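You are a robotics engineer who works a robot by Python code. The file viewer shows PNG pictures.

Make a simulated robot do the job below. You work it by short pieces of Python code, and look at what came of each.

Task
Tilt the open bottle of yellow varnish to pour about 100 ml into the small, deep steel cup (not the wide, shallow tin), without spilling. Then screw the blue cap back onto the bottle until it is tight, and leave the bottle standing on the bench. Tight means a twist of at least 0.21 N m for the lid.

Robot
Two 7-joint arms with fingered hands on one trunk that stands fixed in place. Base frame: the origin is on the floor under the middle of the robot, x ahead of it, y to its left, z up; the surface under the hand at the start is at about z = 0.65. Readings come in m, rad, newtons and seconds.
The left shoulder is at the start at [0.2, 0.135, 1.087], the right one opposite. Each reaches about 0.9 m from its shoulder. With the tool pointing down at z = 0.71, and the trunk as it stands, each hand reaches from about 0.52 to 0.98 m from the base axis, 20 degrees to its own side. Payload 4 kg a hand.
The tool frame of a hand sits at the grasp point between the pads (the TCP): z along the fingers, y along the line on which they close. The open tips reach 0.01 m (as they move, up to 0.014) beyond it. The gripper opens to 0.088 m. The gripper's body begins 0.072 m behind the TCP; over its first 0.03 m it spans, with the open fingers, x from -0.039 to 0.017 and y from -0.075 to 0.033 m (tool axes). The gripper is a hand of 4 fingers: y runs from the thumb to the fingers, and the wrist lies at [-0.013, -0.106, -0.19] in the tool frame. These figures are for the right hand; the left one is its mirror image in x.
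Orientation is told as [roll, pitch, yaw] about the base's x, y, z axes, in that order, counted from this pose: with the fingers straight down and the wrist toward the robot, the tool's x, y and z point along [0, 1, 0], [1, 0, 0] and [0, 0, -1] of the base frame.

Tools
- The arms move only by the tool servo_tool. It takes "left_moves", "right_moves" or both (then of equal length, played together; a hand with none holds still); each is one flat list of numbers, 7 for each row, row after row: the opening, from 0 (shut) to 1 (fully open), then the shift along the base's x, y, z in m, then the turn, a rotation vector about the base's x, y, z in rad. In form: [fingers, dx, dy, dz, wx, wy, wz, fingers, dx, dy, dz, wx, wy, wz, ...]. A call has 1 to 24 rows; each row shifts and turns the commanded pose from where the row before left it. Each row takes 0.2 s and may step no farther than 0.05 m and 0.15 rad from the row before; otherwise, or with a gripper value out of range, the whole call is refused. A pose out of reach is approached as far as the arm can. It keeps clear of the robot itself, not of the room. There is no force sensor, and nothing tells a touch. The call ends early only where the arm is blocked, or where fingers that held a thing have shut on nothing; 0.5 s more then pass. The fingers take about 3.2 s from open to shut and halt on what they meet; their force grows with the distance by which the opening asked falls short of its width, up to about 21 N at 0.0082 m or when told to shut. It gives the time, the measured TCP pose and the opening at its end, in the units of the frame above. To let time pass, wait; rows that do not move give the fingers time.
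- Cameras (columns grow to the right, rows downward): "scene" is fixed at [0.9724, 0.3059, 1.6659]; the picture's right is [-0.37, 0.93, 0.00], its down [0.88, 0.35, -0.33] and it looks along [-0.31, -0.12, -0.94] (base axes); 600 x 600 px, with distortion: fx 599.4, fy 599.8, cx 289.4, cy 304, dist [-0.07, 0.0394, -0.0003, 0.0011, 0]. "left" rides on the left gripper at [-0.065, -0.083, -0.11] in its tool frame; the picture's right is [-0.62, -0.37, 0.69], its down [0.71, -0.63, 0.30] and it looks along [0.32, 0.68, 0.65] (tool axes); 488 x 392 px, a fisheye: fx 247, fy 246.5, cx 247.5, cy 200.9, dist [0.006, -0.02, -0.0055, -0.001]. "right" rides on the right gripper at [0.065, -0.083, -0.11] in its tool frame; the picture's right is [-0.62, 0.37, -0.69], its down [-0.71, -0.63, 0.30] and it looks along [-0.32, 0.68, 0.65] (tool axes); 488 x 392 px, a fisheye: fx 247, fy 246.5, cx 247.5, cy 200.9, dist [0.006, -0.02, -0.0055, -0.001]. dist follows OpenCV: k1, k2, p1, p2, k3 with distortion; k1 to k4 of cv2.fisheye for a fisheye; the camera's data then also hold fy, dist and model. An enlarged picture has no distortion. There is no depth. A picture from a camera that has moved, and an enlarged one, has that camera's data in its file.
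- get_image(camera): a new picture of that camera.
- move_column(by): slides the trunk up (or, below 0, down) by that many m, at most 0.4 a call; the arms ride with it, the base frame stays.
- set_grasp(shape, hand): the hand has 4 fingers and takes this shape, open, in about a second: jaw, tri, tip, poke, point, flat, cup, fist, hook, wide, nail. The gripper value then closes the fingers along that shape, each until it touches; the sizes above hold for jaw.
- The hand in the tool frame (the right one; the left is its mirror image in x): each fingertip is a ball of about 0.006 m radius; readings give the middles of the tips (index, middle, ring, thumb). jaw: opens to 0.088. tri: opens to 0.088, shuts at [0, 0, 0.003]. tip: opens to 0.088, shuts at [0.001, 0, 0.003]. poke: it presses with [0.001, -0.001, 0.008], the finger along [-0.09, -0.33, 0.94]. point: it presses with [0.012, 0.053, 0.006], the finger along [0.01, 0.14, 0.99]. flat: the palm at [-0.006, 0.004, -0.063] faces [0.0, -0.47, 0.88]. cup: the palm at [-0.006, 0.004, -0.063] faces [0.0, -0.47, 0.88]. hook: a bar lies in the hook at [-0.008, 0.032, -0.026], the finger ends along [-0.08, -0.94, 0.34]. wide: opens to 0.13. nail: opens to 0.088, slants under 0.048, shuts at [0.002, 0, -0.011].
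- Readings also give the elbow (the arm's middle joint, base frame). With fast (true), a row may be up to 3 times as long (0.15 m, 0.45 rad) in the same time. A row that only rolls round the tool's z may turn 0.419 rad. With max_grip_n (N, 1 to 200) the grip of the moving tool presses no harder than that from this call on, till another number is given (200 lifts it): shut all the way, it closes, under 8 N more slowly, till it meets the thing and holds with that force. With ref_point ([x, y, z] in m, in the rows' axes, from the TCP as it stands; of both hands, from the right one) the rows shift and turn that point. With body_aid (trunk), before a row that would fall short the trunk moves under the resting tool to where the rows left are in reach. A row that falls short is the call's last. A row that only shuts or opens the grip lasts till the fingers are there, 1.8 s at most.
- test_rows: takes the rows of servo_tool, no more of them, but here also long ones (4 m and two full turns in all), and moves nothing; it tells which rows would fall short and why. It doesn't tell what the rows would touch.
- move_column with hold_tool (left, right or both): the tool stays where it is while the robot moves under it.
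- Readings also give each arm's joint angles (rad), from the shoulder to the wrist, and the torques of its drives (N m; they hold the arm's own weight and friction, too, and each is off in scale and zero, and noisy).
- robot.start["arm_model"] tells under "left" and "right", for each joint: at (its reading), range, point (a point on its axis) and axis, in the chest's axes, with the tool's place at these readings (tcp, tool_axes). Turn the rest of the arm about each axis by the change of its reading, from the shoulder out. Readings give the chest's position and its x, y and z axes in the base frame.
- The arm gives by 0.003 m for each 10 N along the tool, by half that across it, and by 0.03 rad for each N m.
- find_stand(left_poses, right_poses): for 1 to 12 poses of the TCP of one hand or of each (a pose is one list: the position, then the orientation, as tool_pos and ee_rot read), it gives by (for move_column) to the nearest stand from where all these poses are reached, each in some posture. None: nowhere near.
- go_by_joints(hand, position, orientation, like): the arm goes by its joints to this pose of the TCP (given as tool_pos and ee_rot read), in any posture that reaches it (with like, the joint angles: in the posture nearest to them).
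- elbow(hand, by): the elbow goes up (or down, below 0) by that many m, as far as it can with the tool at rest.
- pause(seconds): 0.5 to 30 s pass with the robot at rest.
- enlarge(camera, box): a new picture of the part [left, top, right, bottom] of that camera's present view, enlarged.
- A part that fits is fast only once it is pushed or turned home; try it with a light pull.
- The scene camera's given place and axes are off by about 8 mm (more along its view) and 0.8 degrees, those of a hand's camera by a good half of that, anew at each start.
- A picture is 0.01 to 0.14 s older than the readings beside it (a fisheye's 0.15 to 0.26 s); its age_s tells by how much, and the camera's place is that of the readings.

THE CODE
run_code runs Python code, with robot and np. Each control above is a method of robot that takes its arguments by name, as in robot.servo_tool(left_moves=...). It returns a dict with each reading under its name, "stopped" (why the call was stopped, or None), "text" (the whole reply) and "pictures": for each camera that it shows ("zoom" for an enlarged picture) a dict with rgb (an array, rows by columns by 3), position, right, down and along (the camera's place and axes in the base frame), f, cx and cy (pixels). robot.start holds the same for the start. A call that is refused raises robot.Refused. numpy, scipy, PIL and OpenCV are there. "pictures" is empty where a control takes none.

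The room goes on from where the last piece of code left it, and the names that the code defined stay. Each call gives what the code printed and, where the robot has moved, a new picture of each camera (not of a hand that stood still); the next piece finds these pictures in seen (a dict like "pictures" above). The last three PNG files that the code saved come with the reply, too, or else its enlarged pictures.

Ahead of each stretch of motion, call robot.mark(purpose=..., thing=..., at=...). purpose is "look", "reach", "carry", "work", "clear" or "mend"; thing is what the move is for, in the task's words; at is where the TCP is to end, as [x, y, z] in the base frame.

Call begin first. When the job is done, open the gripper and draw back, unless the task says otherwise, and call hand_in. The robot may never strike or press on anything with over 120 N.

Request:
begin()

```text
The code runs in /workdir/runs/start0.
t: 0.0
left_tool_pos: [0.4905, 0.4058, 1.0989]
left_ee_rot: [-0.001, 0.003, 0.0]
left_opening: 0.0875
left_shape: jaw
left_fingertips: [[-0.0045, 0.049, 0.0021], [0.0089, 0.0503, 0.0036], [0.0233, 0.0493, -0.0003], [0.0, -0.0501, 0.0011]]
left_joint angles: [0.89, 0.056, -0.106, 2.135, 0.84, 0.756, -1.569]
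left_joint torques: [-0.17, -7.91, -0.34, -5.4, 0.3, 0.06, 0.01]
left_elbow: [0.2304, 0.1832, 1.4424]
right_tool_pos: [0.6132, 0.0151, 1.1221]
right_ee_rot: [0.0, 0.002, -0.001]
right_opening: 0.0876
right_shape: jaw
right_fingertips: [[0.0044, 0.0487, 0.0019], [-0.0086, 0.05, 0.0026], [-0.023, 0.0499, -0.0001], [-0.0003, -0.0494, 0.0011]]
right_joint angles: [-0.529, 0.016, -0.11, 2.101, -0.55, 0.485, 0.84]
right_joint torques: [1.06, -6.97, -0.17, -6.6, -0.06, -0.29, 0.01]
right_elbow: [0.2397, -0.1194, 1.4479]
trunk travel left (down, up): [-0.542, 0.228]
chest position: [0.2012, -0.0008, 1.0868]
chest axes: [[1.0, -0.0002, -0.0011], [0.0002, 1.0, -0.0003], [0.0011, 0.0003, 1.0]]
at 0 s; pictures: scene, right, left
```

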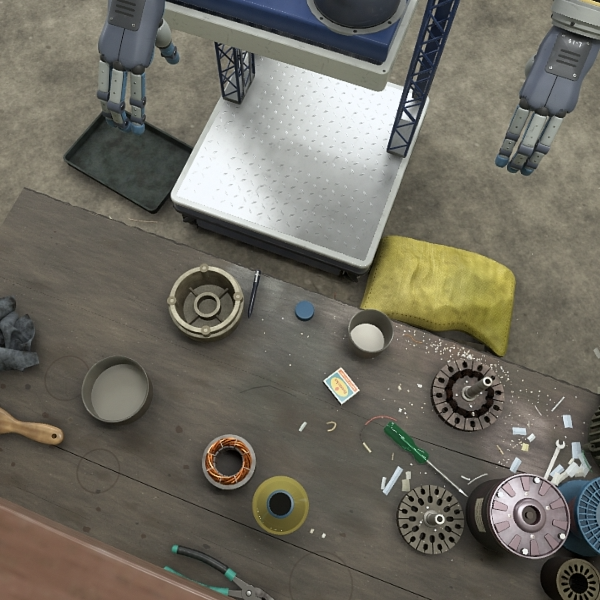

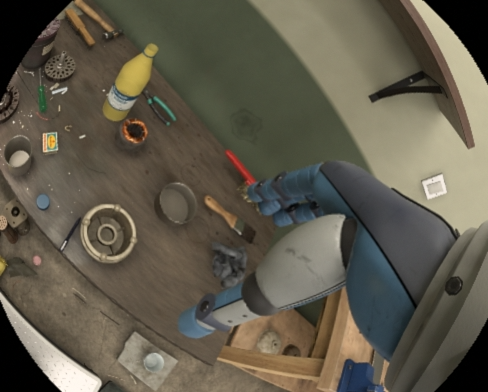

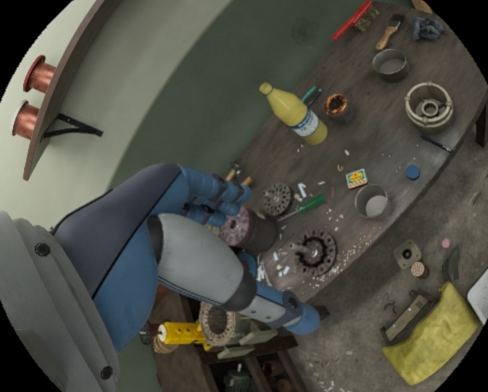

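```python
print(robot.start.keys())
print(robot.start['arm_model'])
for k,p in robot.start['pictures'].items():
    print(k,{a:(b if a!='rgb' else b.shape) for a,b in p.items()})
Z={}
Z['s_b']=robot.enlarge(camera='scene',box=[230,455,330,555])['pictures']['zoom']
Z['s_c']=robot.enlarge(camera='scene',box=[285,270,405,390])['pictures']['zoom']
Z['l_b']=robot.enlarge(camera='left',box=[245,65,345,165])['pictures']['zoom']
print({a:(b if a!='rgb' else b.shape) for a,b in Z['l_b'].items()})
```

```text
dict_keys(['stopped', 'text', 't', 'left_tool_pos', 'left_ee_rot', 'left_opening', 'left_shape', 'left_fingertips', 'left_joint angles', 'left_joint torques', 'left_elbow', 'right_tool_pos', 'right_ee_rot', 'right_opening', 'right_shape', 'right_fingertips', 'right_joint angles', 'right_joint torques', 'right_elbow', 'trunk travel left (down, up)', 'chest position', 'chest axes', 'pictures', 'arm_model'])
{'left': {'at': [0.89064, 0.05637, -0.10734, 2.13384, 0.83898, 0.75643, -1.5694], 'range': [[-2.16421, 2.16421], [-1.46608, 2.05949], [-2.56563, 2.56563], [0.03491, 2.56563], [-2.86234, 2.86234], [-2.00713, 2.00713], [-3.00197, 3.00197]], 'point': [[-0.0011, 0.1348, -0.1495], [-0.0012, 0.1347, 0.0005], [0.0025, 0.1394, 0.1085], [0.0312, 0.1815, 0.3583], [0.0878, 0.2696, 0.3292], [0.1833, 0.4188, 0.2033], [0.2255, 0.4188, 0.1474]], 'axis': [[-0.0011, -0.0003, 1.0], [-0.7775, 0.6289, -0.0007], [-0.0343, -0.0435, -0.9985], [-0.8403, 0.5421, 0.0052], [-0.4393, -0.6864, 0.5796], [-0.7979, 0.0017, -0.6027], [-0.6027, -0.0002, 0.7979]], 'slides': [False, False, False, False, False, False, False], 'tcp': [0.2894, 0.4062, 0.0136], 'tool_axes': [[0.0001, 1.0, 0.0003], [1.0, -0.0001, 0.0012], [0.0012, 0.0003, -1.0]]}, 'right': {'at': [-0.52901, 0.01553, -0.11013, 2.1012, -0.54978, 0.48503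, 0.83968], 'range': [[-2.16421, 2.16421], [-1.46608, 2.05949], [-2.56563, 2.56563], [0.03491, 2.56563], [-2.86234, 2.86234], [-2.00713, 2.00713], [-3.00197, 3.00197]], 'point': [[-0.0011, -0.1352, -0.1495], [-0.0012, -0.1353, 0.0005], [0.0001, -0.1345, 0.1086], [0.037, -0.1175, 0.3603], [0.1345, -0.0741, 0.3389], [0.3043, 0.0013, 0.2263], [0.3465, 0.0013, 0.1705]], 'axis': [[0.0011, 0.0003, -1.0], [-0.5047, 0.8633, -0.0003], [0.0123, 0.0076, 0.9999], [-0.4068, 0.9135, -0.0019], [0.7817, 0.347, -0.5183], [-0.5939, 0.6679, -0.4485], [0.6027, 0.0001, -0.798]], 'slides': [False, False, False, False, False, False, False], 'tcp': [0.4105, 0.0139, 0.0366], 'tool_axes': [[0.0003, 1.0, 0.0003], [1.0, -0.0003, 0.0011], [0.0011, 0.0003, -1.0]]}}
scene {'position': array([0.9724, 0.3059, 1.6659]), 'right': array([-0.366 ,  0.9306,  0.    ]), 'down': array([ 0.8786,  0.3455, -0.3297]), 'along': array([-0.3068, -0.1207, -0.9441]), 'f': 599.4, 'cx': 289.4, 'cy': 304.0, 'fy': 599.8, 'dist': array([-0.07  ,  0.0394, -0.0003,  0.0011,  0.    ]), 'model': 'radial', 'age_s': 0.029, 'rgb': (600, 600, 3)}
right {'position': array([0.5301, 0.0791, 1.2316]), 'right': array([ 0.3694, -0.6196,  0.6926]), 'down': array([-0.6309, -0.7144, -0.3025]), 'along': array([ 0.6822, -0.3253, -0.6548]), 'f': 247.0, 'cx': 247.5, 'cy': 200.9, 'fy': 246.5, 'dist': array([ 0.006 , -0.02  , -0.0055, -0.001 ]), 'model': 'fisheye', 'age_s': 0.183, 'rgb': (392, 488, 3)}
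left {'position': array([0.4096, 0.3422, 1.2093]), 'right': array([-0.3701, -0.6197, -0.692 ]), 'down': array([-0.6296,  0.7151, -0.3036]), 'along': array([ 0.683 ,  0.3234, -0.6549]), 'f': 247.0, 'cx': 247.5, 'cy': 200.9, 'fy': 246.5, 'dist': array([ 0.006 , -0.02  , -0.0055, -0.001 ]), 'model': 'fisheye', 'age_s': 0.182, 'rgb': (392, 488, 3)}
{'position': array([0.4096, 0.3422, 1.2093]), 'right': array([-0.3701, -0.6197, -0.692 ]), 'down': array([-0.6296,  0.7151, -0.3036]), 'along': array([ 0.683 ,  0.3234, -0.6549]), 'f': 957.2, 'cx': 24.2, 'cy': 628.4, 'age_s': 0.182, 'rgb': (488, 488, 3)}
at 0 s; pictures: 002_zoom.png, 003_zoom.png, 004_zoom.png
```

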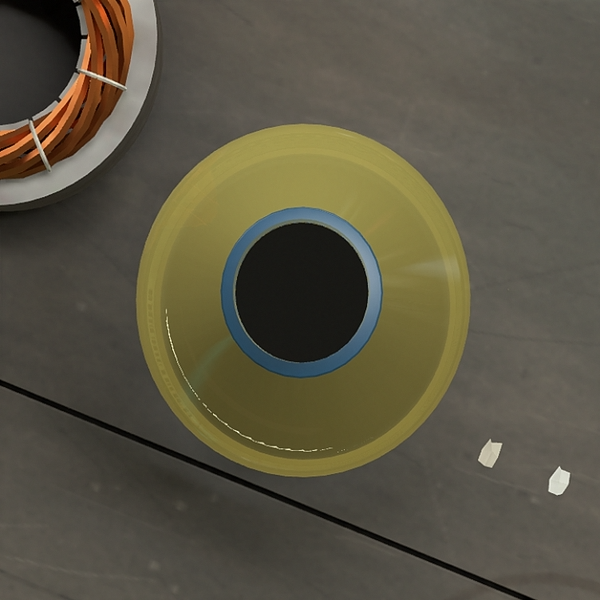

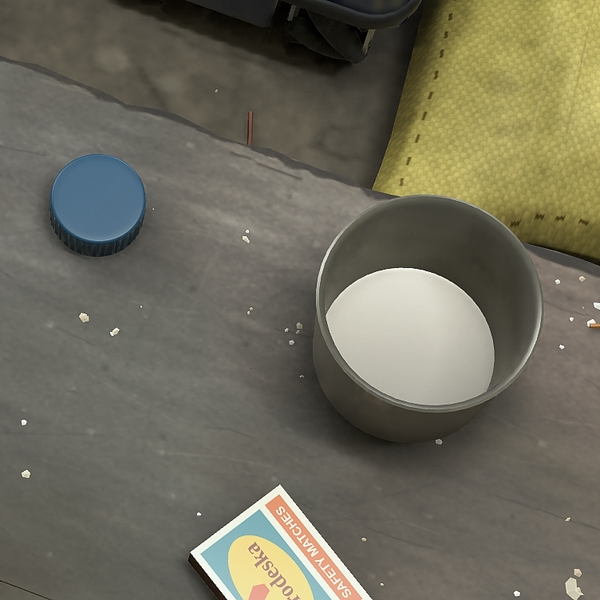

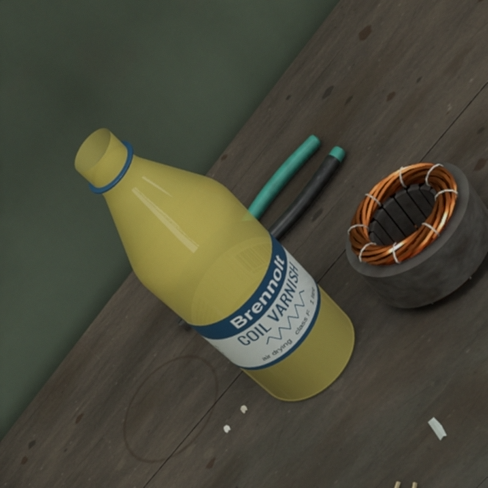

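```python
Z['r_b']=robot.enlarge(camera='right',box=[85,35,175,125])['pictures']['zoom']
Z['l_c']=robot.enlarge(camera='left',box=[345,150,425,230])['pictures']['zoom']
Z['r_c']=robot.enlarge(camera='right',box=[0,125,90,215])['pictures']['zoom']
for k in Z: print(k,{a:(b if a!='rgb' else b.shape) for a,b in Z[k].items()})
```

```text
s_b {'position': array([0.9724, 0.3059, 1.6659]), 'right': array([-0.366 ,  0.9306,  0.    ]), 'down': array([ 0.8786,  0.3455, -0.3297]), 'along': array([-0.3068, -0.1207, -0.9441]), 'f': 3512.7, 'cx': 356.3, 'cy': -888.5, 'age_s': 0.029, 'rgb': (600, 600, 3)}
s_c {'position': array([0.9724, 0.3059, 1.6659]), 'right': array([-0.366 ,  0.9306,  0.    ]), 'down': array([ 0.8786,  0.3455, -0.3297]), 'along': array([-0.3068, -0.1207, -0.9441]), 'f': 2987.9, 'cx': 21.9, 'cy': 169.7, 'age_s': 0.029, 'rgb': (600, 600, 3)}
l_b {'position': array([0.4096, 0.3422, 1.2093]), 'right': array([-0.3701, -0.6197, -0.692 ]), 'down': array([-0.6296,  0.7151, -0.3036]), 'along': array([ 0.683 ,  0.3234, -0.6549]), 'f': 957.2, 'cx': 24.2, 'cy': 628.4, 'age_s': 0.182, 'rgb': (488, 488, 3)}
r_b {'position': array([0.5301, 0.0791, 1.2316]), 'right': array([ 0.3694, -0.6196,  0.6926]), 'down': array([-0.6309, -0.7144, -0.3025]), 'along': array([ 0.6822, -0.3253, -0.6548]), 'f': 711.1, 'cx': 707.4, 'cy': 720.8, 'age_s': 0.183, 'rgb': (488, 488, 3)}
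l_c {'position': array([0.4096, 0.3422, 1.2093]), 'right': array([-0.3701, -0.6197, -0.692 ]), 'down': array([-0.6296,  0.7151, -0.3036]), 'along': array([ 0.683 ,  0.3234, -0.6549]), 'f': 1017.0, 'cx': -423.8, 'cy': 301.1, 'age_s': 0.182, 'rgb': (488, 488, 3)}
r_c {'position': array([0.5301, 0.0791, 1.2316]), 'right': array([ 0.3694, -0.6196,  0.6926]), 'down': array([-0.6309, -0.7144, -0.3025]), 'along': array([ 0.6822, -0.3253, -0.6548]), 'f': 463.2, 'cx': 832.0, 'cy': 349.8, 'age_s': 0.183, 'rgb': (488, 488, 3)}
at 0 s; pictures: 005_zoom.png, 006_zoom.png, 007_zoom.png
```

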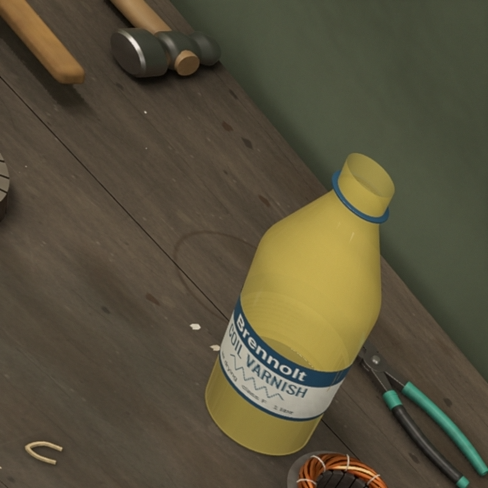

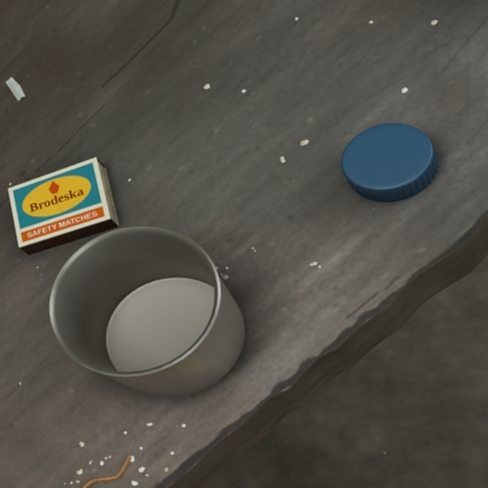

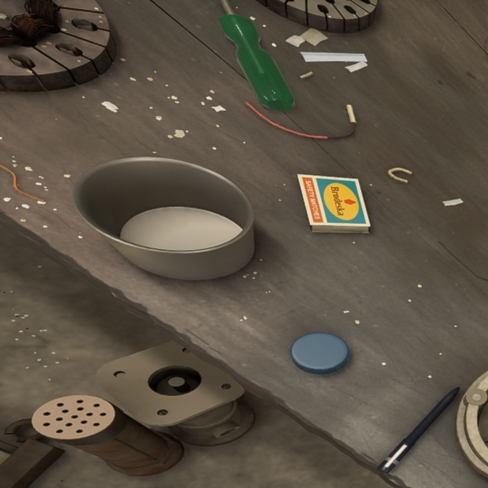

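```python
import cv2, os
from PIL import Image, ImageDraw
from scipy.spatial.transform import Rotation as Rot
from scipy.optimize import least_squares
np.set_printoptions(precision=4,suppress=True,linewidth=150)
def camR(p): 
    M=np.array([p['right'],p['down'],p['along']]); U,_,Vt=np.linalg.svd(M); return U@Vt
def ray(p,uv):
    uv=np.array(uv,float).reshape(-1,1,2)
    K=np.array([[p['f'],0,p['cx']],[0,p.get('fy',p['f']),p['cy']],[0,0,1]])
    m=p.get('model')
    if m=='fisheye': n=cv2.fisheye.undistortPoints(uv,K,np.array(p['dist']))
    elif m=='radial': n=cv2.undistortPoints(uv,K,np.array(p['dist']))
    else: n=cv2.undistortPoints(uv,K,None)
    n=n.reshape(-1,2); d=np.c_[n,np.ones(len(n))]@camR(p); d/=np.linalg.norm(d,axis=1)[:,None]
    return d[0] if len(d)==1 else d
def proj(p,X):
    X=np.array(X,float).reshape(-1,3); c=(X-p['position'])@camR(p).T
    K=np.array([[p['f'],0,p['cx']],[0,p.get('fy',p['f']),p['cy']],[0,0,1]])
    m=p.get('model')
    if m=='fisheye': uv=cv2.fisheye.projectPoints(c.reshape(-1,1,3),np.zeros(3),np.zeros(3),K,np.array(p['dist']))[0]
    else: uv=cv2.projectPoints(c,np.zeros(3),np.zeros(3),K,np.array(p['dist']) if m else None)[0]
    uv=uv.reshape(-1,2); return uv[0] if len(uv)==1 else uv
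def onz(p,uv,z):
    d=ray(p,uv); return p['position']+d*(z-p['position'][2])/d[2]
def tri(obs):
    A=np.zeros((3,3));b=np.zeros(3)
    for p,uv in obs:
        d=ray(p,uv);M=np.eye(3)-np.outer(d,d);A+=M;b+=M@p['position']
    X=np.linalg.solve(A,b)
    return X,[round(float(np.linalg.norm(np.cross(X-p['position'],ray(p,uv))))*1000,1) for p,uv in obs]
print('mouth',tri([(Z['s_b'],(302,292)),(Z['l_b'],(93,152)),(Z['r_b'],(371,175))]))
print('cap top',tri([(Z['s_c'],(98,198)),(Z['l_c'],(388,156)),(Z['r_c'],(320,350))]))
print('cup rim',tri([(Z['s_c'],(429,303)),(Z['l_c'],(135,301)),(Z['r_c'],(164,205))]))
print('match corner',tri([(Z['s_c'],(279,485)),(Z['l_c'],(111,216)),(Z['r_c'],(311,224))]))
print('crumb1',tri([(Z['s_b'],(490,454)),(Z['l_b'],(244,409)),(Z['r_b'],(215,348))]))
print('crumb2',tri([(Z['s_b'],(559,481)),(Z['l_b'],(227,429)),(Z['r_b'],(195,327))]))
print('crumb3',tri([(Z['s_c'],(84,317)),(Z['l_c'],(404,90)),(Z['r_c'],(413,325))]))
print(os.listdir('.'))
```

```text
mouth (array([0.9653, 0.2986, 0.8981]), [7.1, 5.2, 8.2])
cap top (array([0.6403, 0.2141, 0.6592]), [9.2, 4.9, 9.5])
cup rim (array([0.6479, 0.335 , 0.7061]), [9.9, 4.8, 9.9])
match corner (array([0.7149, 0.3088, 0.6591]), [8.6, 5.1, 9.1])
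crumb1 (array([0.9831, 0.3572, 0.6428]), [7.5, 6.2, 9.5])
crumb2 (array([0.9827, 0.377 , 0.6429]), [7.5, 6.3, 9.3])
crumb3 (array([0.6828, 0.2004, 0.6502]), [16.5, 30.3, 22.0])
['now.json', '.link', '.new', '.mark', '.shown', 'printed.txt', 'pics']
at 0 s; pictures: none, as the robot has not moved
```

```python
S0=robot.start
R0=np.array([[0,1,0],[1,0,0],[0,0,-1.]]).T
def eeR(rpy): return Rot.from_euler('xyz',rpy).as_matrix()@R0
def toRPY(R): return Rot.from_matrix(R@R0.T).as_euler('xyz')
def pose(r,h): return np.array(r[h+'_tool_pos']),eeR(r[h+'_ee_rot'])
def tips(r,h):
    p,R=pose(r,h); return p+np.array(r[h+'_fingertips'])@R.T
Z['s_lh']=robot.enlarge(camera='scene',box=[470,85,570,185])['pictures']['zoom']
Z['s_rh']=robot.enlarge(camera='scene',box=[85,40,190,145])['pictures']['zoom']
def draw(p,pts=(),lines=(),name=None,scale=1,rad=None):
    im=Image.fromarray(np.asarray(p['rgb']).astype(np.uint8))
    if scale!=1: im=im.resize((int(im.width*scale),int(im.height*scale)),Image.LANCZOS)
    d=ImageDraw.Draw(im)
    for X in pts:
        u,v=(proj(p,X)+0.5)*scale-0.5
        r=3 if rad is None else rad*p['f']/((np.array(X)-p['position'])@p['along'])*scale
        d.ellipse([u-r,v-r,u+r,v+r],outline=(255,0,0))
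    for L in lines:
        uv=(proj(p,L)+0.5)*scale-0.5
        d.line([tuple(x) for x in uv],fill=(255,0,0),width=1)
    if name: im.save(name)
    return im
a=draw(Z['s_lh'],tips(S0,'left'),rad=0.006); b=draw(Z['s_rh'],tips(S0,'right'),rad=0.006)
def hcat(ims,name):
    W=sum(i.width for i in ims);H=max(i.height for i in ims);o=Image.new('RGB',(W,H));x=0
    for i in ims:o.paste(i,(x,0));x+=i.width
    o.save(name)
hcat([b,a],'a.png')
hcat([draw(S0['pictures']['left'],tips(S0,'left'),rad=0.006,scale=2),draw(S0['pictures']['right'],tips(S0,'right'),rad=0.006,scale=2)],'b.png')
```

```text
at 0 s; pictures: a.png, b.png
```

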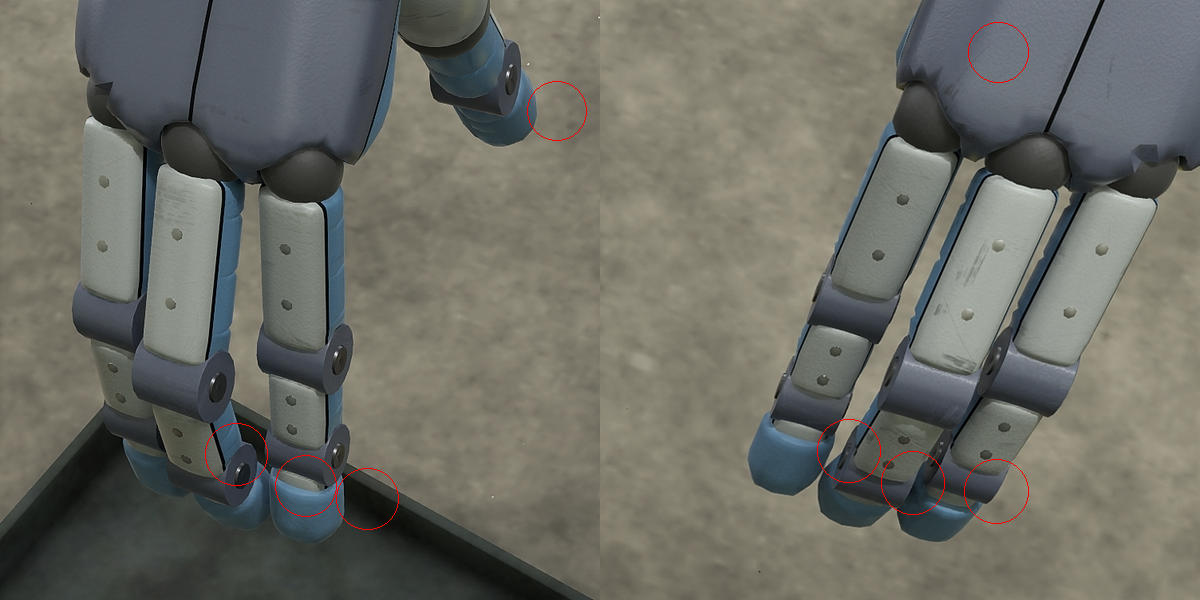

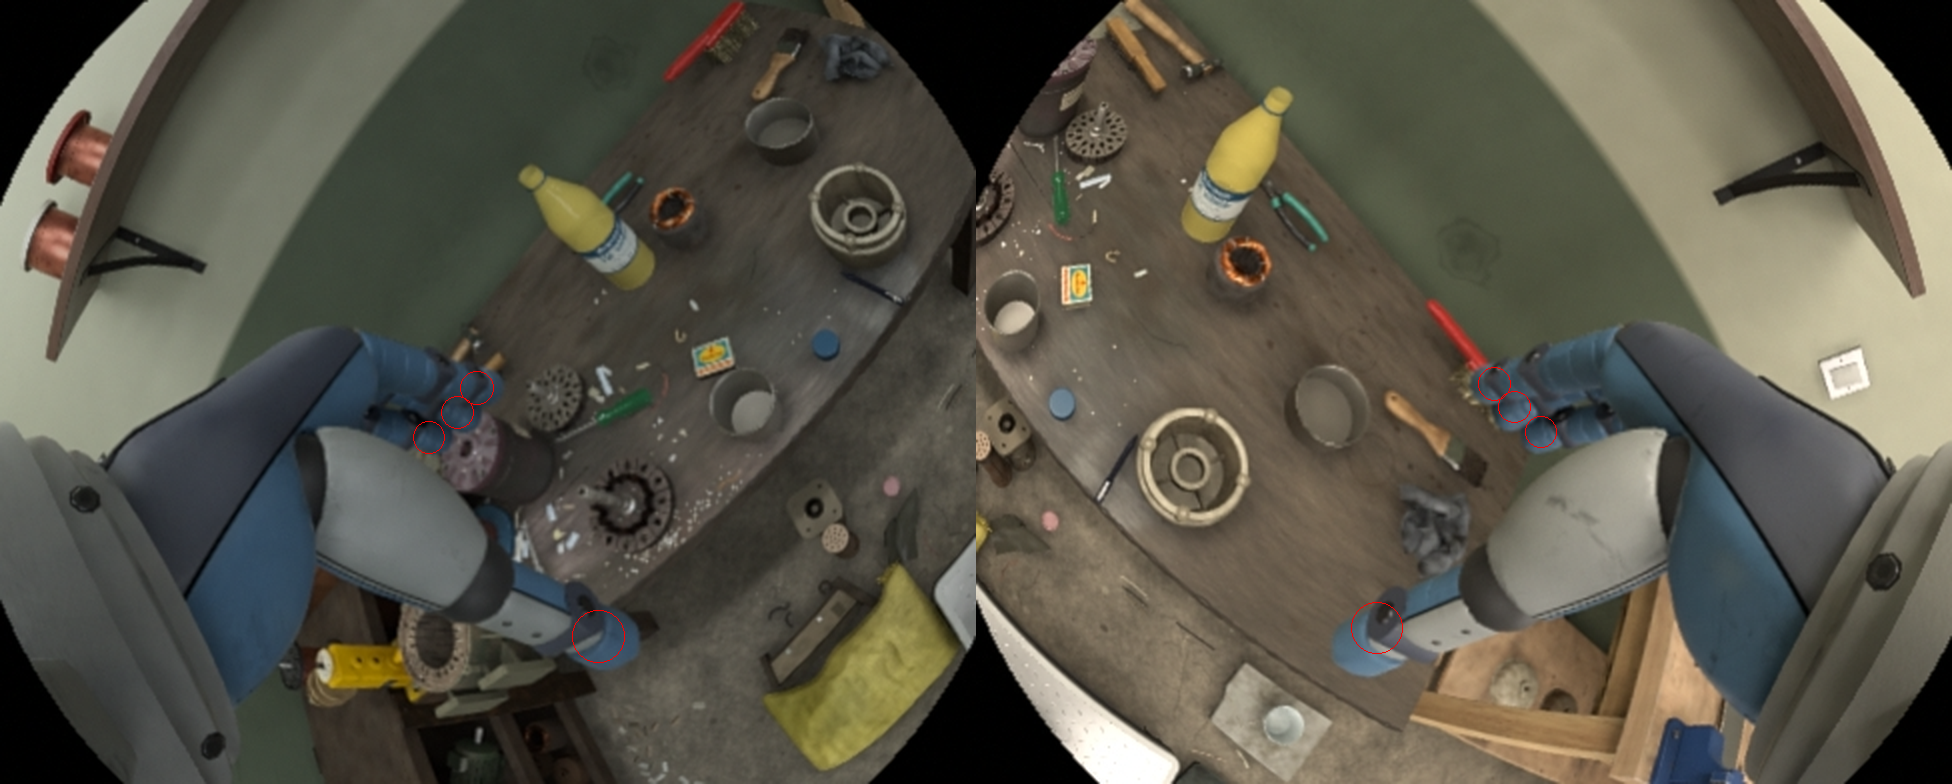

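```python
def zoom(cam,box): return robot.enlarge(camera=cam,box=[int(b) for b in box])['pictures']['zoom']
def ortho(p,z,xr=(0.55,1.15),yr=(-0.25,0.75),res=0.001):
    xs=np.arange(xr[0],xr[1],res);ys=np.arange(yr[0],yr[1],res)
    Y,X=np.meshgrid(ys,xs);P=np.c_[X.ravel(),Y.ravel(),np.full(X.size,z)]
    if p.get('model'): uv=proj(p,P)
    else:
        c=(P-p['position'])@camR(p).T; uv=c[:,:2]/c[:,2:]*p['f']+[p['cx'],p['cy']]
    uv=uv.astype(np.float32).reshape(X.shape+(2,))
    im=cv2.remap(np.asarray(p['rgb']).astype(np.uint8),uv[...,0],uv[...,1],cv2.INTER_LINEAR)
    H,W=p['rgb'].shape[:2]
    m=(uv[...,0]>1)&(uv[...,0]<W-2)&(uv[...,1]>1)&(uv[...,1]<H-2)
    return im,m
TZ={'scene':[zoom('scene',[x,y,x+210,y+210]) for x in (0,195,390) for y in (200,390)],
    'left':[zoom('left',[x,y,x+110,y+110]) for x,y in [(240,170),(330,150),(270,80),(360,60),(340,0)]],
    'right':[zoom('right',[x,y,x+110,y+110]) for x,y in [(10,50),(0,140),(90,70),(80,160),(160,150)]]}
MOS={}
for c in TZ:
    im,_=ortho(S0['pictures'][c],0.65)
    for p in TZ[c]:
        i2,m=ortho(p,0.65); im[m]=i2[m]
    MOS[c]=im; Image.fromarray(im).save(f'm_{c}.png')
```

```text
at 0 s; pictures: m_scene.png, m_left.png, m_right.png
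```

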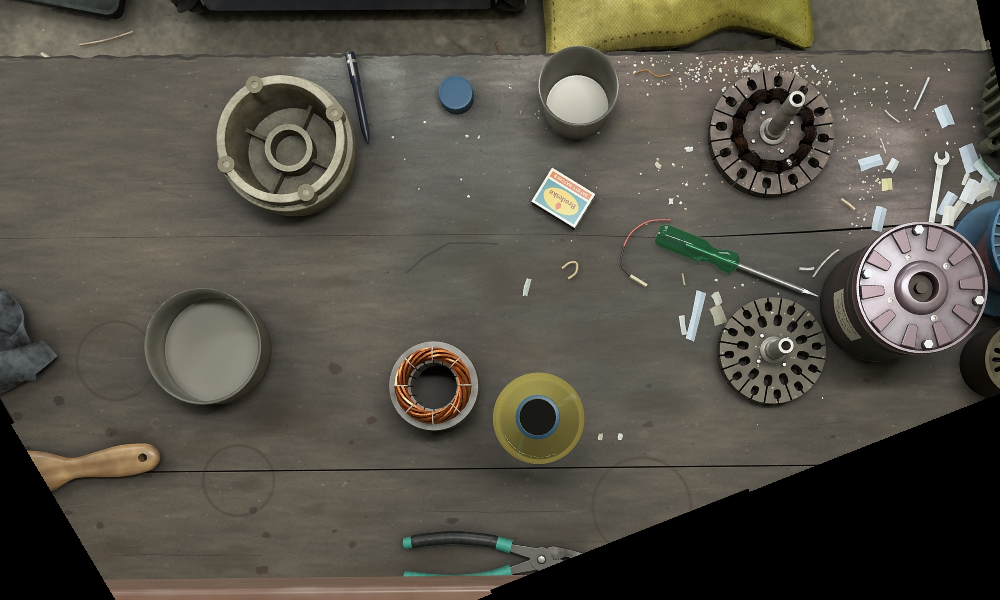

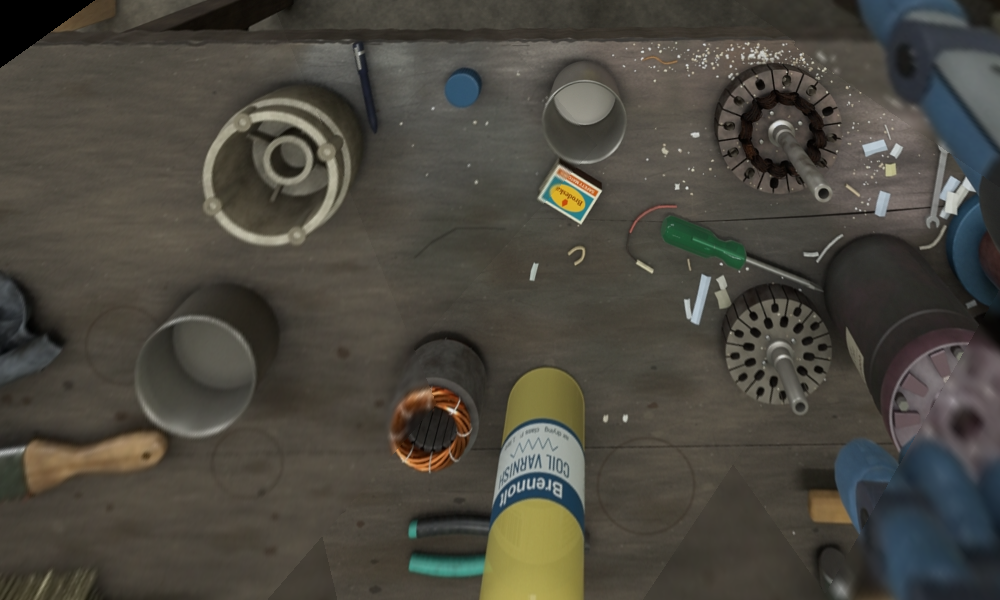

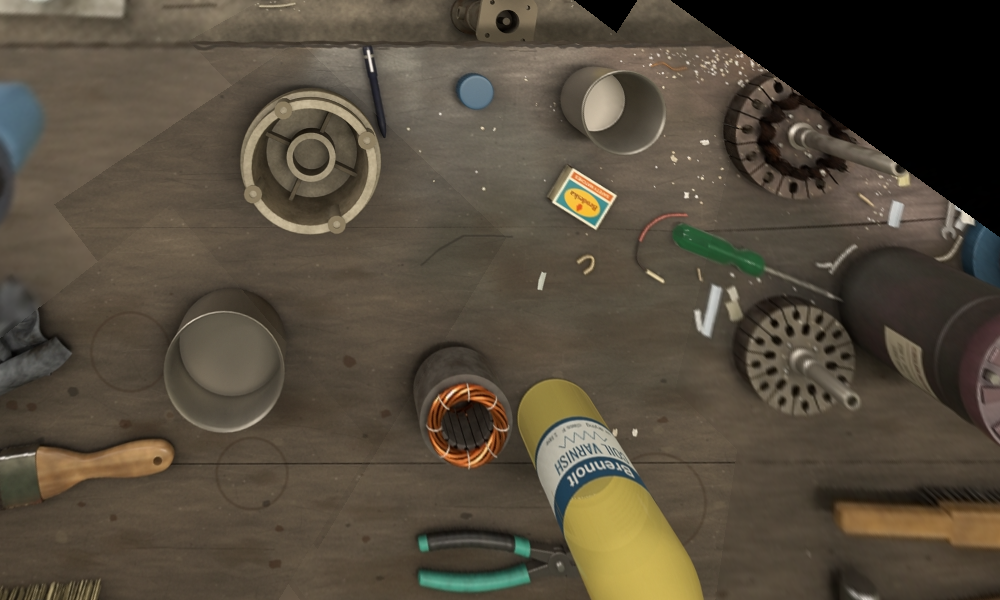

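```python
def mos2X(uv): return np.array([0.55+uv[1]*0.001,-0.25+uv[0]*0.001,0.65])
flat=[[(527,287),(534,271),(542,281)],[(620,436),(625,418),(635,432)],[(468,196),(476,182),(483,188)],[(689,149),(695,134),(707,143)],[(879,218),(883,203),(896,213)],[(336,366),(344,353),(349,361)],[(238,481),(247,462),(252,473)],[(394,136),(401,123),(409,129)],[(671,201),(677,187),(687,195)]]
free=[[(254,84),(243,122),(283,108)],[(226,164),(212,206),(252,194)],[(306,192),(296,236),(336,225)],[(787,346),(800,407),(851,401)]]
cams=['scene','left','right']
def refine(c,uv0,uvc,h=9):
    g=lambda im: cv2.GaussianBlur(cv2.cvtColor(im,cv2.COLOR_RGB2GRAY).astype(np.float32),(0,0),1)
    T=g(MOS['scene'])[uv0[1]-h:uv0[1]+h+1,uv0[0]-h:uv0[0]+h+1]; I=g(MOS[c])[uvc[1]-h-3:uvc[1]+h+4,uvc[0]-h-3:uvc[0]+h+4]
    r=cv2.matchTemplate(I,T,cv2.TM_CCOEFF_NORMED); j,i=np.unravel_index(r.argmax(),r.shape)
    if r.max()<0.8 or i in(0,6) or j in (0,6): return np.array(uvc,float)
    sx=0.5*(r[j,i-1]-r[j,i+1])/(r[j,i-1]-2*r[j,i]+r[j,i+1]); sy=0.5*(r[j-1,i]-r[j+1,i])/(r[j-1,i]-2*r[j,i]+r[j+1,i])
    return np.array([uvc[0]+i-3+sx,uvc[1]+j-3+sy])
OBS=[] # (cam, picture, dir in nominal cam frame, point name, sigma rad)
def addobs(c,p,uv,name,s=0.001): OBS.append((c,p,camR(p)@ray(p,uv),name,s))
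for kind,L in (('flat',flat),('free',free)):
    for n,row in enumerate(L):
        for c,uv in zip(cams,row):
            if c!='scene' and kind=='flat': uv=refine(c,row[0],uv)
            p=S0['pictures'][c]; addobs(c,p,proj(p,mos2X(uv)),f'{kind}{n}')
addobs('scene',Z['s_b'],(302,292),'mouth');addobs('left',Z['l_b'],(93,152),'mouth');addobs('right',Z['r_b'],(371,175),'mouth')
addobs('scene',Z['s_c'],(98,198),'cap');addobs('left',Z['l_c'],(388,156),'cap');addobs('right',Z['r_c'],(320,350),'cap')
KNOWN={}
tr=tips(S0,'right');tl=tips(S0,'left')
for nm,X,p,uv in [('ri',tr[0],Z['s_rh'],(307,506)),('rm',tr[1],Z['s_rh'],(238,494)),('rt',tr[3],Z['s_rh'],(500,110)),('li',tl[0],Z['s_lh'],(185,457)),('lm',tl[1],Z['s_lh'],(255,490)),('lr',tl[2],Z['s_lh'],(337,503))]:
    KNOWN[nm]=X; addobs('scene',p,uv,nm,0.004)
CORR={c:np.zeros(6) for c in cams}
def fix(c,p,corr=None):
    k=CORR[c] if corr is None else corr; M=camR(p); q=dict(p)
    q['position']=np.array(p['position'])+M.T@k[:3]; M2=(M.T@Rot.from_rotvec(k[3:]).as_matrix()).T
    q['right'],q['down'],q['along']=M2; return q
def bundle():
    names=sorted({o[3] for o in OBS}-set(KNOWN)); X0=[]
    for n in names:
        A=np.zeros((3,3));b=np.zeros(3)
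        for c,p,d,nn,s in OBS:
            if nn==n: w=camR(p).T@d;M=np.eye(3)-np.outer(w,w);A+=M;b+=M@p['position']
        X0.append(np.linalg.solve(A,b))
    Ms=[camR(o[1]) for o in OBS]
    def res(x):
        K={c:x[6*i:6*i+6] for i,c in enumerate(cams)}; zt=x[18]; P=dict(zip(names,x[19:].reshape(-1,3))); P.update(KNOWN); r=[]
        RR={c:Rot.from_rotvec(K[c][3:]).as_matrix() for c in cams}
        for (c,p,d,n,s),M in zip(OBS,Ms):
            v=RR[c].T@(M@(P[n]-p['position'])-K[c][:3]); r+=list((v/np.linalg.norm(v)-d)/s)
        for c in cams:
            f=1 if c=='scene' else 0.55
            r+=list(K[c][:3]/(np.array([.005,.005,.008])*f))+list(K[c][3:]/(0.009*f))
        r+=[(P[n][2]-zt-0.0005)/0.0007 for n in names if n.startswith('flat')]+[(zt-0.65)/0.004]
        return np.array(r)
    s=least_squares(res,np.r_[np.zeros(18),0.65,np.ravel(X0)],loss='soft_l1',f_scale=2,x_scale=0.003)
    for i,c in enumerate(cams): CORR[c]=s.x[6*i:6*i+6]
    sd=np.sqrt(np.diag(np.linalg.inv(s.jac.T@s.jac)))
    print('cost',s.cost,len(s.fun),CORR,'table',s.x[18],sd[18])
    return dict(zip(names,s.x[19:].reshape(-1,3))),dict(zip(names,sd[19:].reshape(-1,3))),s.x[18]
P,SD,ZT=bundle()
for n in P: print(n,P[n],SD[n])
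```

```text
cost 14.153883976985242 181 {'scene': array([0.0039, 0.0007, 0.0038, 0.0045, 0.0106, 0.0022]), 'left': array([-0.0014,  0.0005, -0.0011,  0.0021, -0.0097,  0.0044]), 'right': array([ 0.001 ,  0.0008,  0.0041, -0.0015, -0.0044, -0.0035])} table 0.649699034425594 0.003116289409632431
cap [0.6376 0.2192 0.6644] [0.0022 0.0017 0.0033]
flat0 [0.8278 0.2885 0.6502] [0.0025 0.0019 0.0032]
flat1 [0.9767 0.3804 0.6503] [0.0031 0.0023 0.0032]
flat2 [0.7365 0.2302 0.6502] [0.0023 0.0018 0.0032]
flat3 [0.6903 0.4511 0.6501] [0.0023 0.0021 0.0032]
flat4 [0.7599 0.6409 0.65  ] [0.0027 0.0029 0.0032]
flat5 [0.9059 0.0984 0.6506] [0.0028 0.0021 0.0032]
flat6 [1.0188 0.0003 0.6501] [0.0033 0.0025 0.0032]
flat7 [0.6764 0.1568 0.6502] [0.0022 0.0018 0.0032]
flat8 [0.7425 0.4327 0.6501] [0.0024 0.0021 0.0032]
free0 [0.6446 0.0359 0.7121] [0.0021 0.0019 0.0031]
free1 [0.72   0.0087 0.7126] [0.0023 0.002  0.0031]
free2 [0.7469 0.0833 0.7134] [0.0022 0.0018 0.003 ]
free3 [0.8939 0.5296 0.7237] [0.0027 0.0024 0.0031]
mouth [0.9604 0.3013 0.9014] [0.0023 0.0018 0.0024]
at 0 s; pictures: none, as the robot has not moved
```

```python
def circ(c,r,n=(0,0,1),N=73):
    n=np.array(n,float);n/=np.linalg.norm(n);a=np.cross(n,[1,0.01,0.02]);a/=np.linalg.norm(a);b=np.cross(n,a);t=np.linspace(0,2*np.pi,N)
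    return np.array(c)+r*(np.outer(np.cos(t),a)+np.outer(np.sin(t),b))
Z['l_b2']=zoom('left',[255,78,330,153]); Z['l_b3']=zoom('left',[255,77,295,117]); Z['l_b4']=zoom('left',[282,98,332,148])
up=lambda p,s=2: draw(p,scale=s)
up(Z['l_b3']).save('a.png');up(Z['l_b4']).save('b.png')
Z['r_b2']=zoom('right',[92,65,152,125]);up(Z['r_b2']).save('c.png')
```

```text
at 0 s; pictures: a.png, b.png, c.png
```

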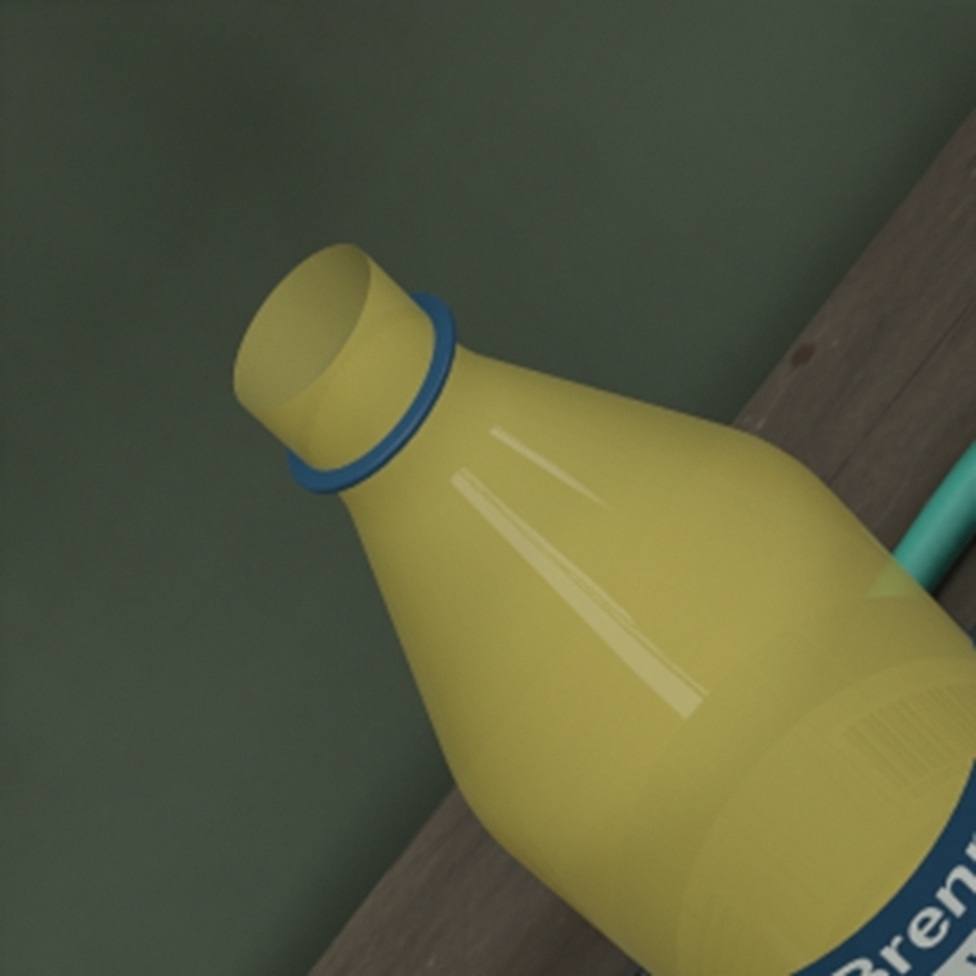

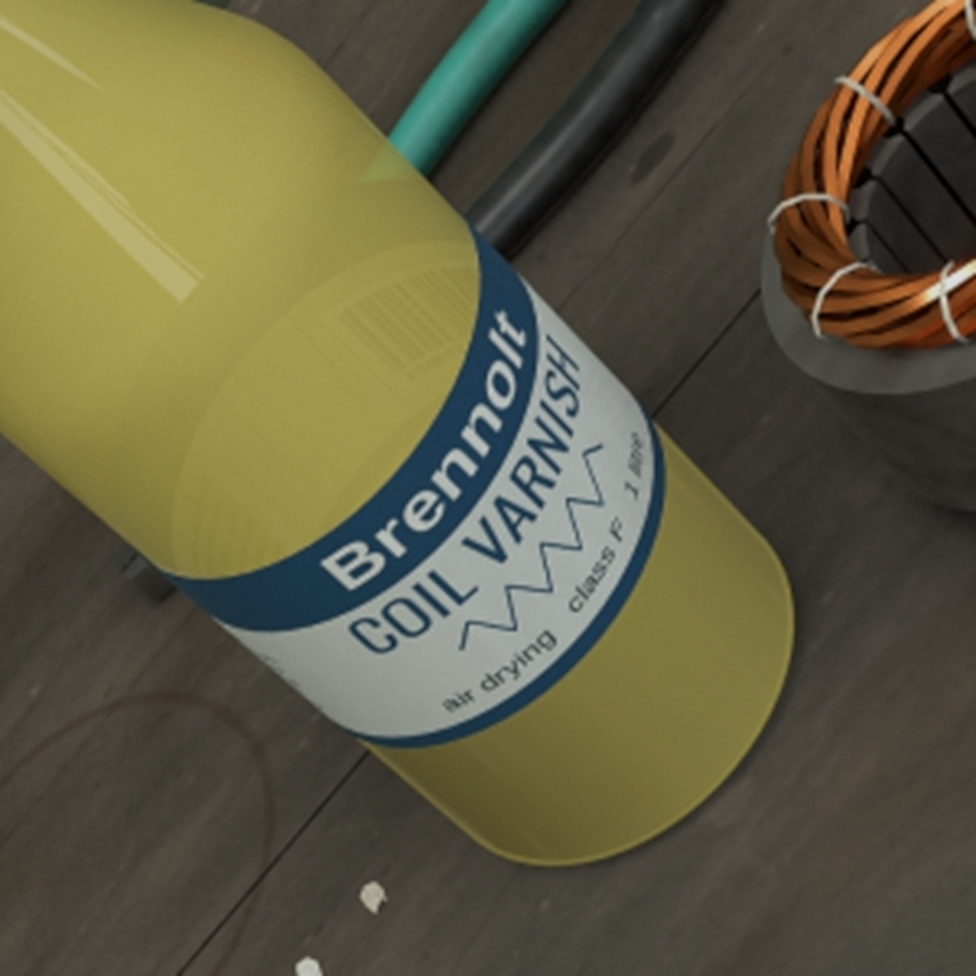

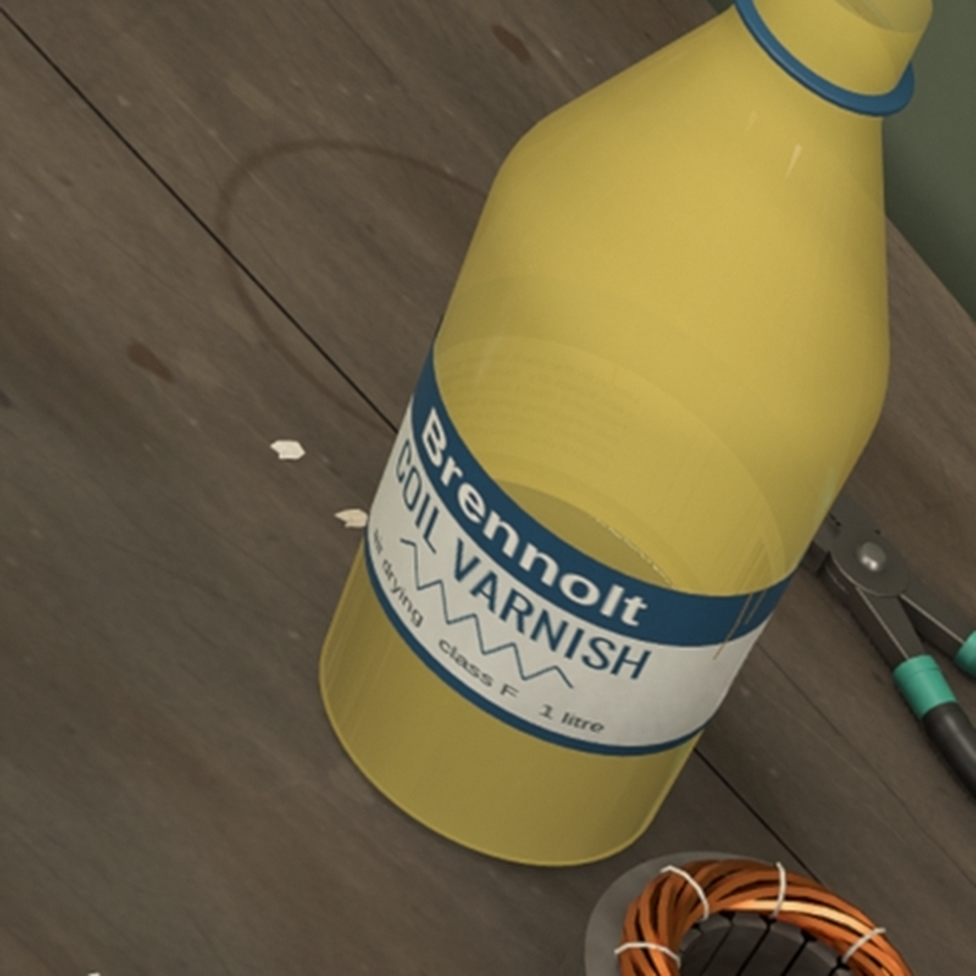

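```python
B=P['mouth'][:2].copy()
def sil(p,uv,c=B):
    d=ray(p,uv);o=p['position'];t=((c-o[:2])@d[:2])/(d[:2]@d[:2]);X=o+t*d
    return round(float(np.linalg.norm(X[:2]-c)),4),round(float(X[2]-0.65),4)
def cyl(p,uv,r,c=B):
    d=ray(p,uv);o=p['position'];a=d[:2]@d[:2];b=2*(o[:2]-c)@d[:2];cc=(o[:2]-c)@(o[:2]-c)-r*r;D=np.sqrt(b*b-4*a*cc)
    return [round(float(o[2]+d[2]*t-0.65),4) for t in ((-b-D)/2/a,(-b+D)/2/a)]
h=lambda u,v:((u+.5)/2-.5,(v+.5)/2-.5)
p=fix('left',Z['l_b3'])
for uv in [(240,400),(368,255),(288,452),(415,296),(340,493),(460,346),(400,635),(600,387),(470,808),(775,445),(640,970),(970,645)]: print(uv,sil(p,h(*uv)))
p=fix('left',Z['l_b4'])
for uv in [(163,570),(468,222),(360,738),(655,420),(490,845),(775,560)]: print(uv,sil(p,h(*uv)))
print('label top',cyl(p,h(385,480),0.0385),'label bottom',cyl(p,h(560,680),0.0385),'bottom',cyl(p,h(700,795),0.0375))
p=fix('right',Z['r_b2'])
print('liquid far edge',cyl(p,h(590,515),0.037),cyl(p,h(510,485),0.037),cyl(p,h(660,570),0.037))
def fitcirc(obs,x0):
    def res(x):
        return np.array([np.linalg.norm(onz(p,uv,x[2])[:2]-x[:2])-x[3] for p,L in obs for uv in L])
    s=least_squares(res,x0,x_scale=0.01);return s.x,np.abs(s.fun).max()
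print('cup rim',fitcirc([(fix('scene',Z['s_c']),[(316,295),(542,310),(422,195),(435,412)]),(fix('left',Z['l_c']),[(50,306),(221,295),(143,226),(128,376)]),(fix('right',Z['r_c']),[(74,192),(254,216),(142,157),(187,252)])],[0.645,0.34,0.71,0.038]))
print('cup floor',fitcirc([(fix('scene',Z['s_c']),[(403,268),(494,355),(327,315),(470,296)]),(fix('left',Z['l_c']),[(106,338),(177,278),(214,287),(128,297)]),(fix('right',Z['r_c']),[(120,233),(168,206),(242,229)])],[0.645,0.34,0.652,0.033]))
print('cap top',fitcirc([(fix('scene',Z['s_c']),[(51,198),(146,199),(98,154),(97,243)]),(fix('left',Z['l_c']),[(342,163),(434,151),(394,123),(382,189)]),(fix('right',Z['r_c']),[(291,351),(349,350),(320,332),(320,369)])],[0.64,0.22,0.664,0.017]))
print('stator',tri([(fix('scene',S0['pictures']['scene']),(229,461)),(fix('left',Z['l_b']),(403,212))]))
Z['s_cup']=zoom('scene',[335,297,405,367]);Z['l_cup']=zoom('left',[349,180,395,226]);Z['l_cap']=zoom('left',[398,157,428,187]);Z['s_cap']=zoom('scene',[284,290,324,330])
hcat([up(Z['s_cup'],1.5),up(Z['l_cup'],2)],'a.png');hcat([up(Z['s_cap'],1),up(Z['l_cap'],1)],'b.png')
```

```text
(240, 400) (0.0131, 0.2528)
(368, 255) (0.0146, 0.2507)
(288, 452) (0.014, 0.2405)
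(415, 296) (0.0152, 0.2399)
(340, 493) (0.0132, 0.2285)
(460, 346) (0.0147, 0.2281)
(400, 635) (0.0231, 0.2032)
(600, 387) (0.025, 0.2038)
(470, 808) (0.0364, 0.1709)
(775, 445) (0.0378, 0.1714)
(640, 970) (0.0383, 0.1193)
(970, 645) (0.0385, 0.1123)
(163, 570) (0.0374, 0.1117)
(468, 222) (0.0395, 0.1129)
(360, 738) (0.0371, 0.0467)
(655, 420) (0.0397, 0.0477)
(490, 845) (0.0363, -0.0002)
(775, 560) (0.0383, -0.0016)
label top [0.1176, 0.0513] label bottom [0.0534, -0.022] bottom [0.0036, -0.0773]
liquid far edge [0.1266, 0.0515] [0.1183, 0.0505] [0.1203, 0.0518]
cup rim (array([0.6473, 0.3392, 0.7101, 0.0376]), np.float64(0.0005550489410960785))
cup floor (array([0.6472, 0.3395, 0.6507, 0.031 ]), np.float64(0.0006531145317855772))
cap top (array([0.6378, 0.2192, 0.6643, 0.0167]), np.float64(0.0006691292413276845))
stator (array([0.9268, 0.2   , 0.7074]), [1.4, 1.4])
at 0 s; pictures: a.png, b.png
```

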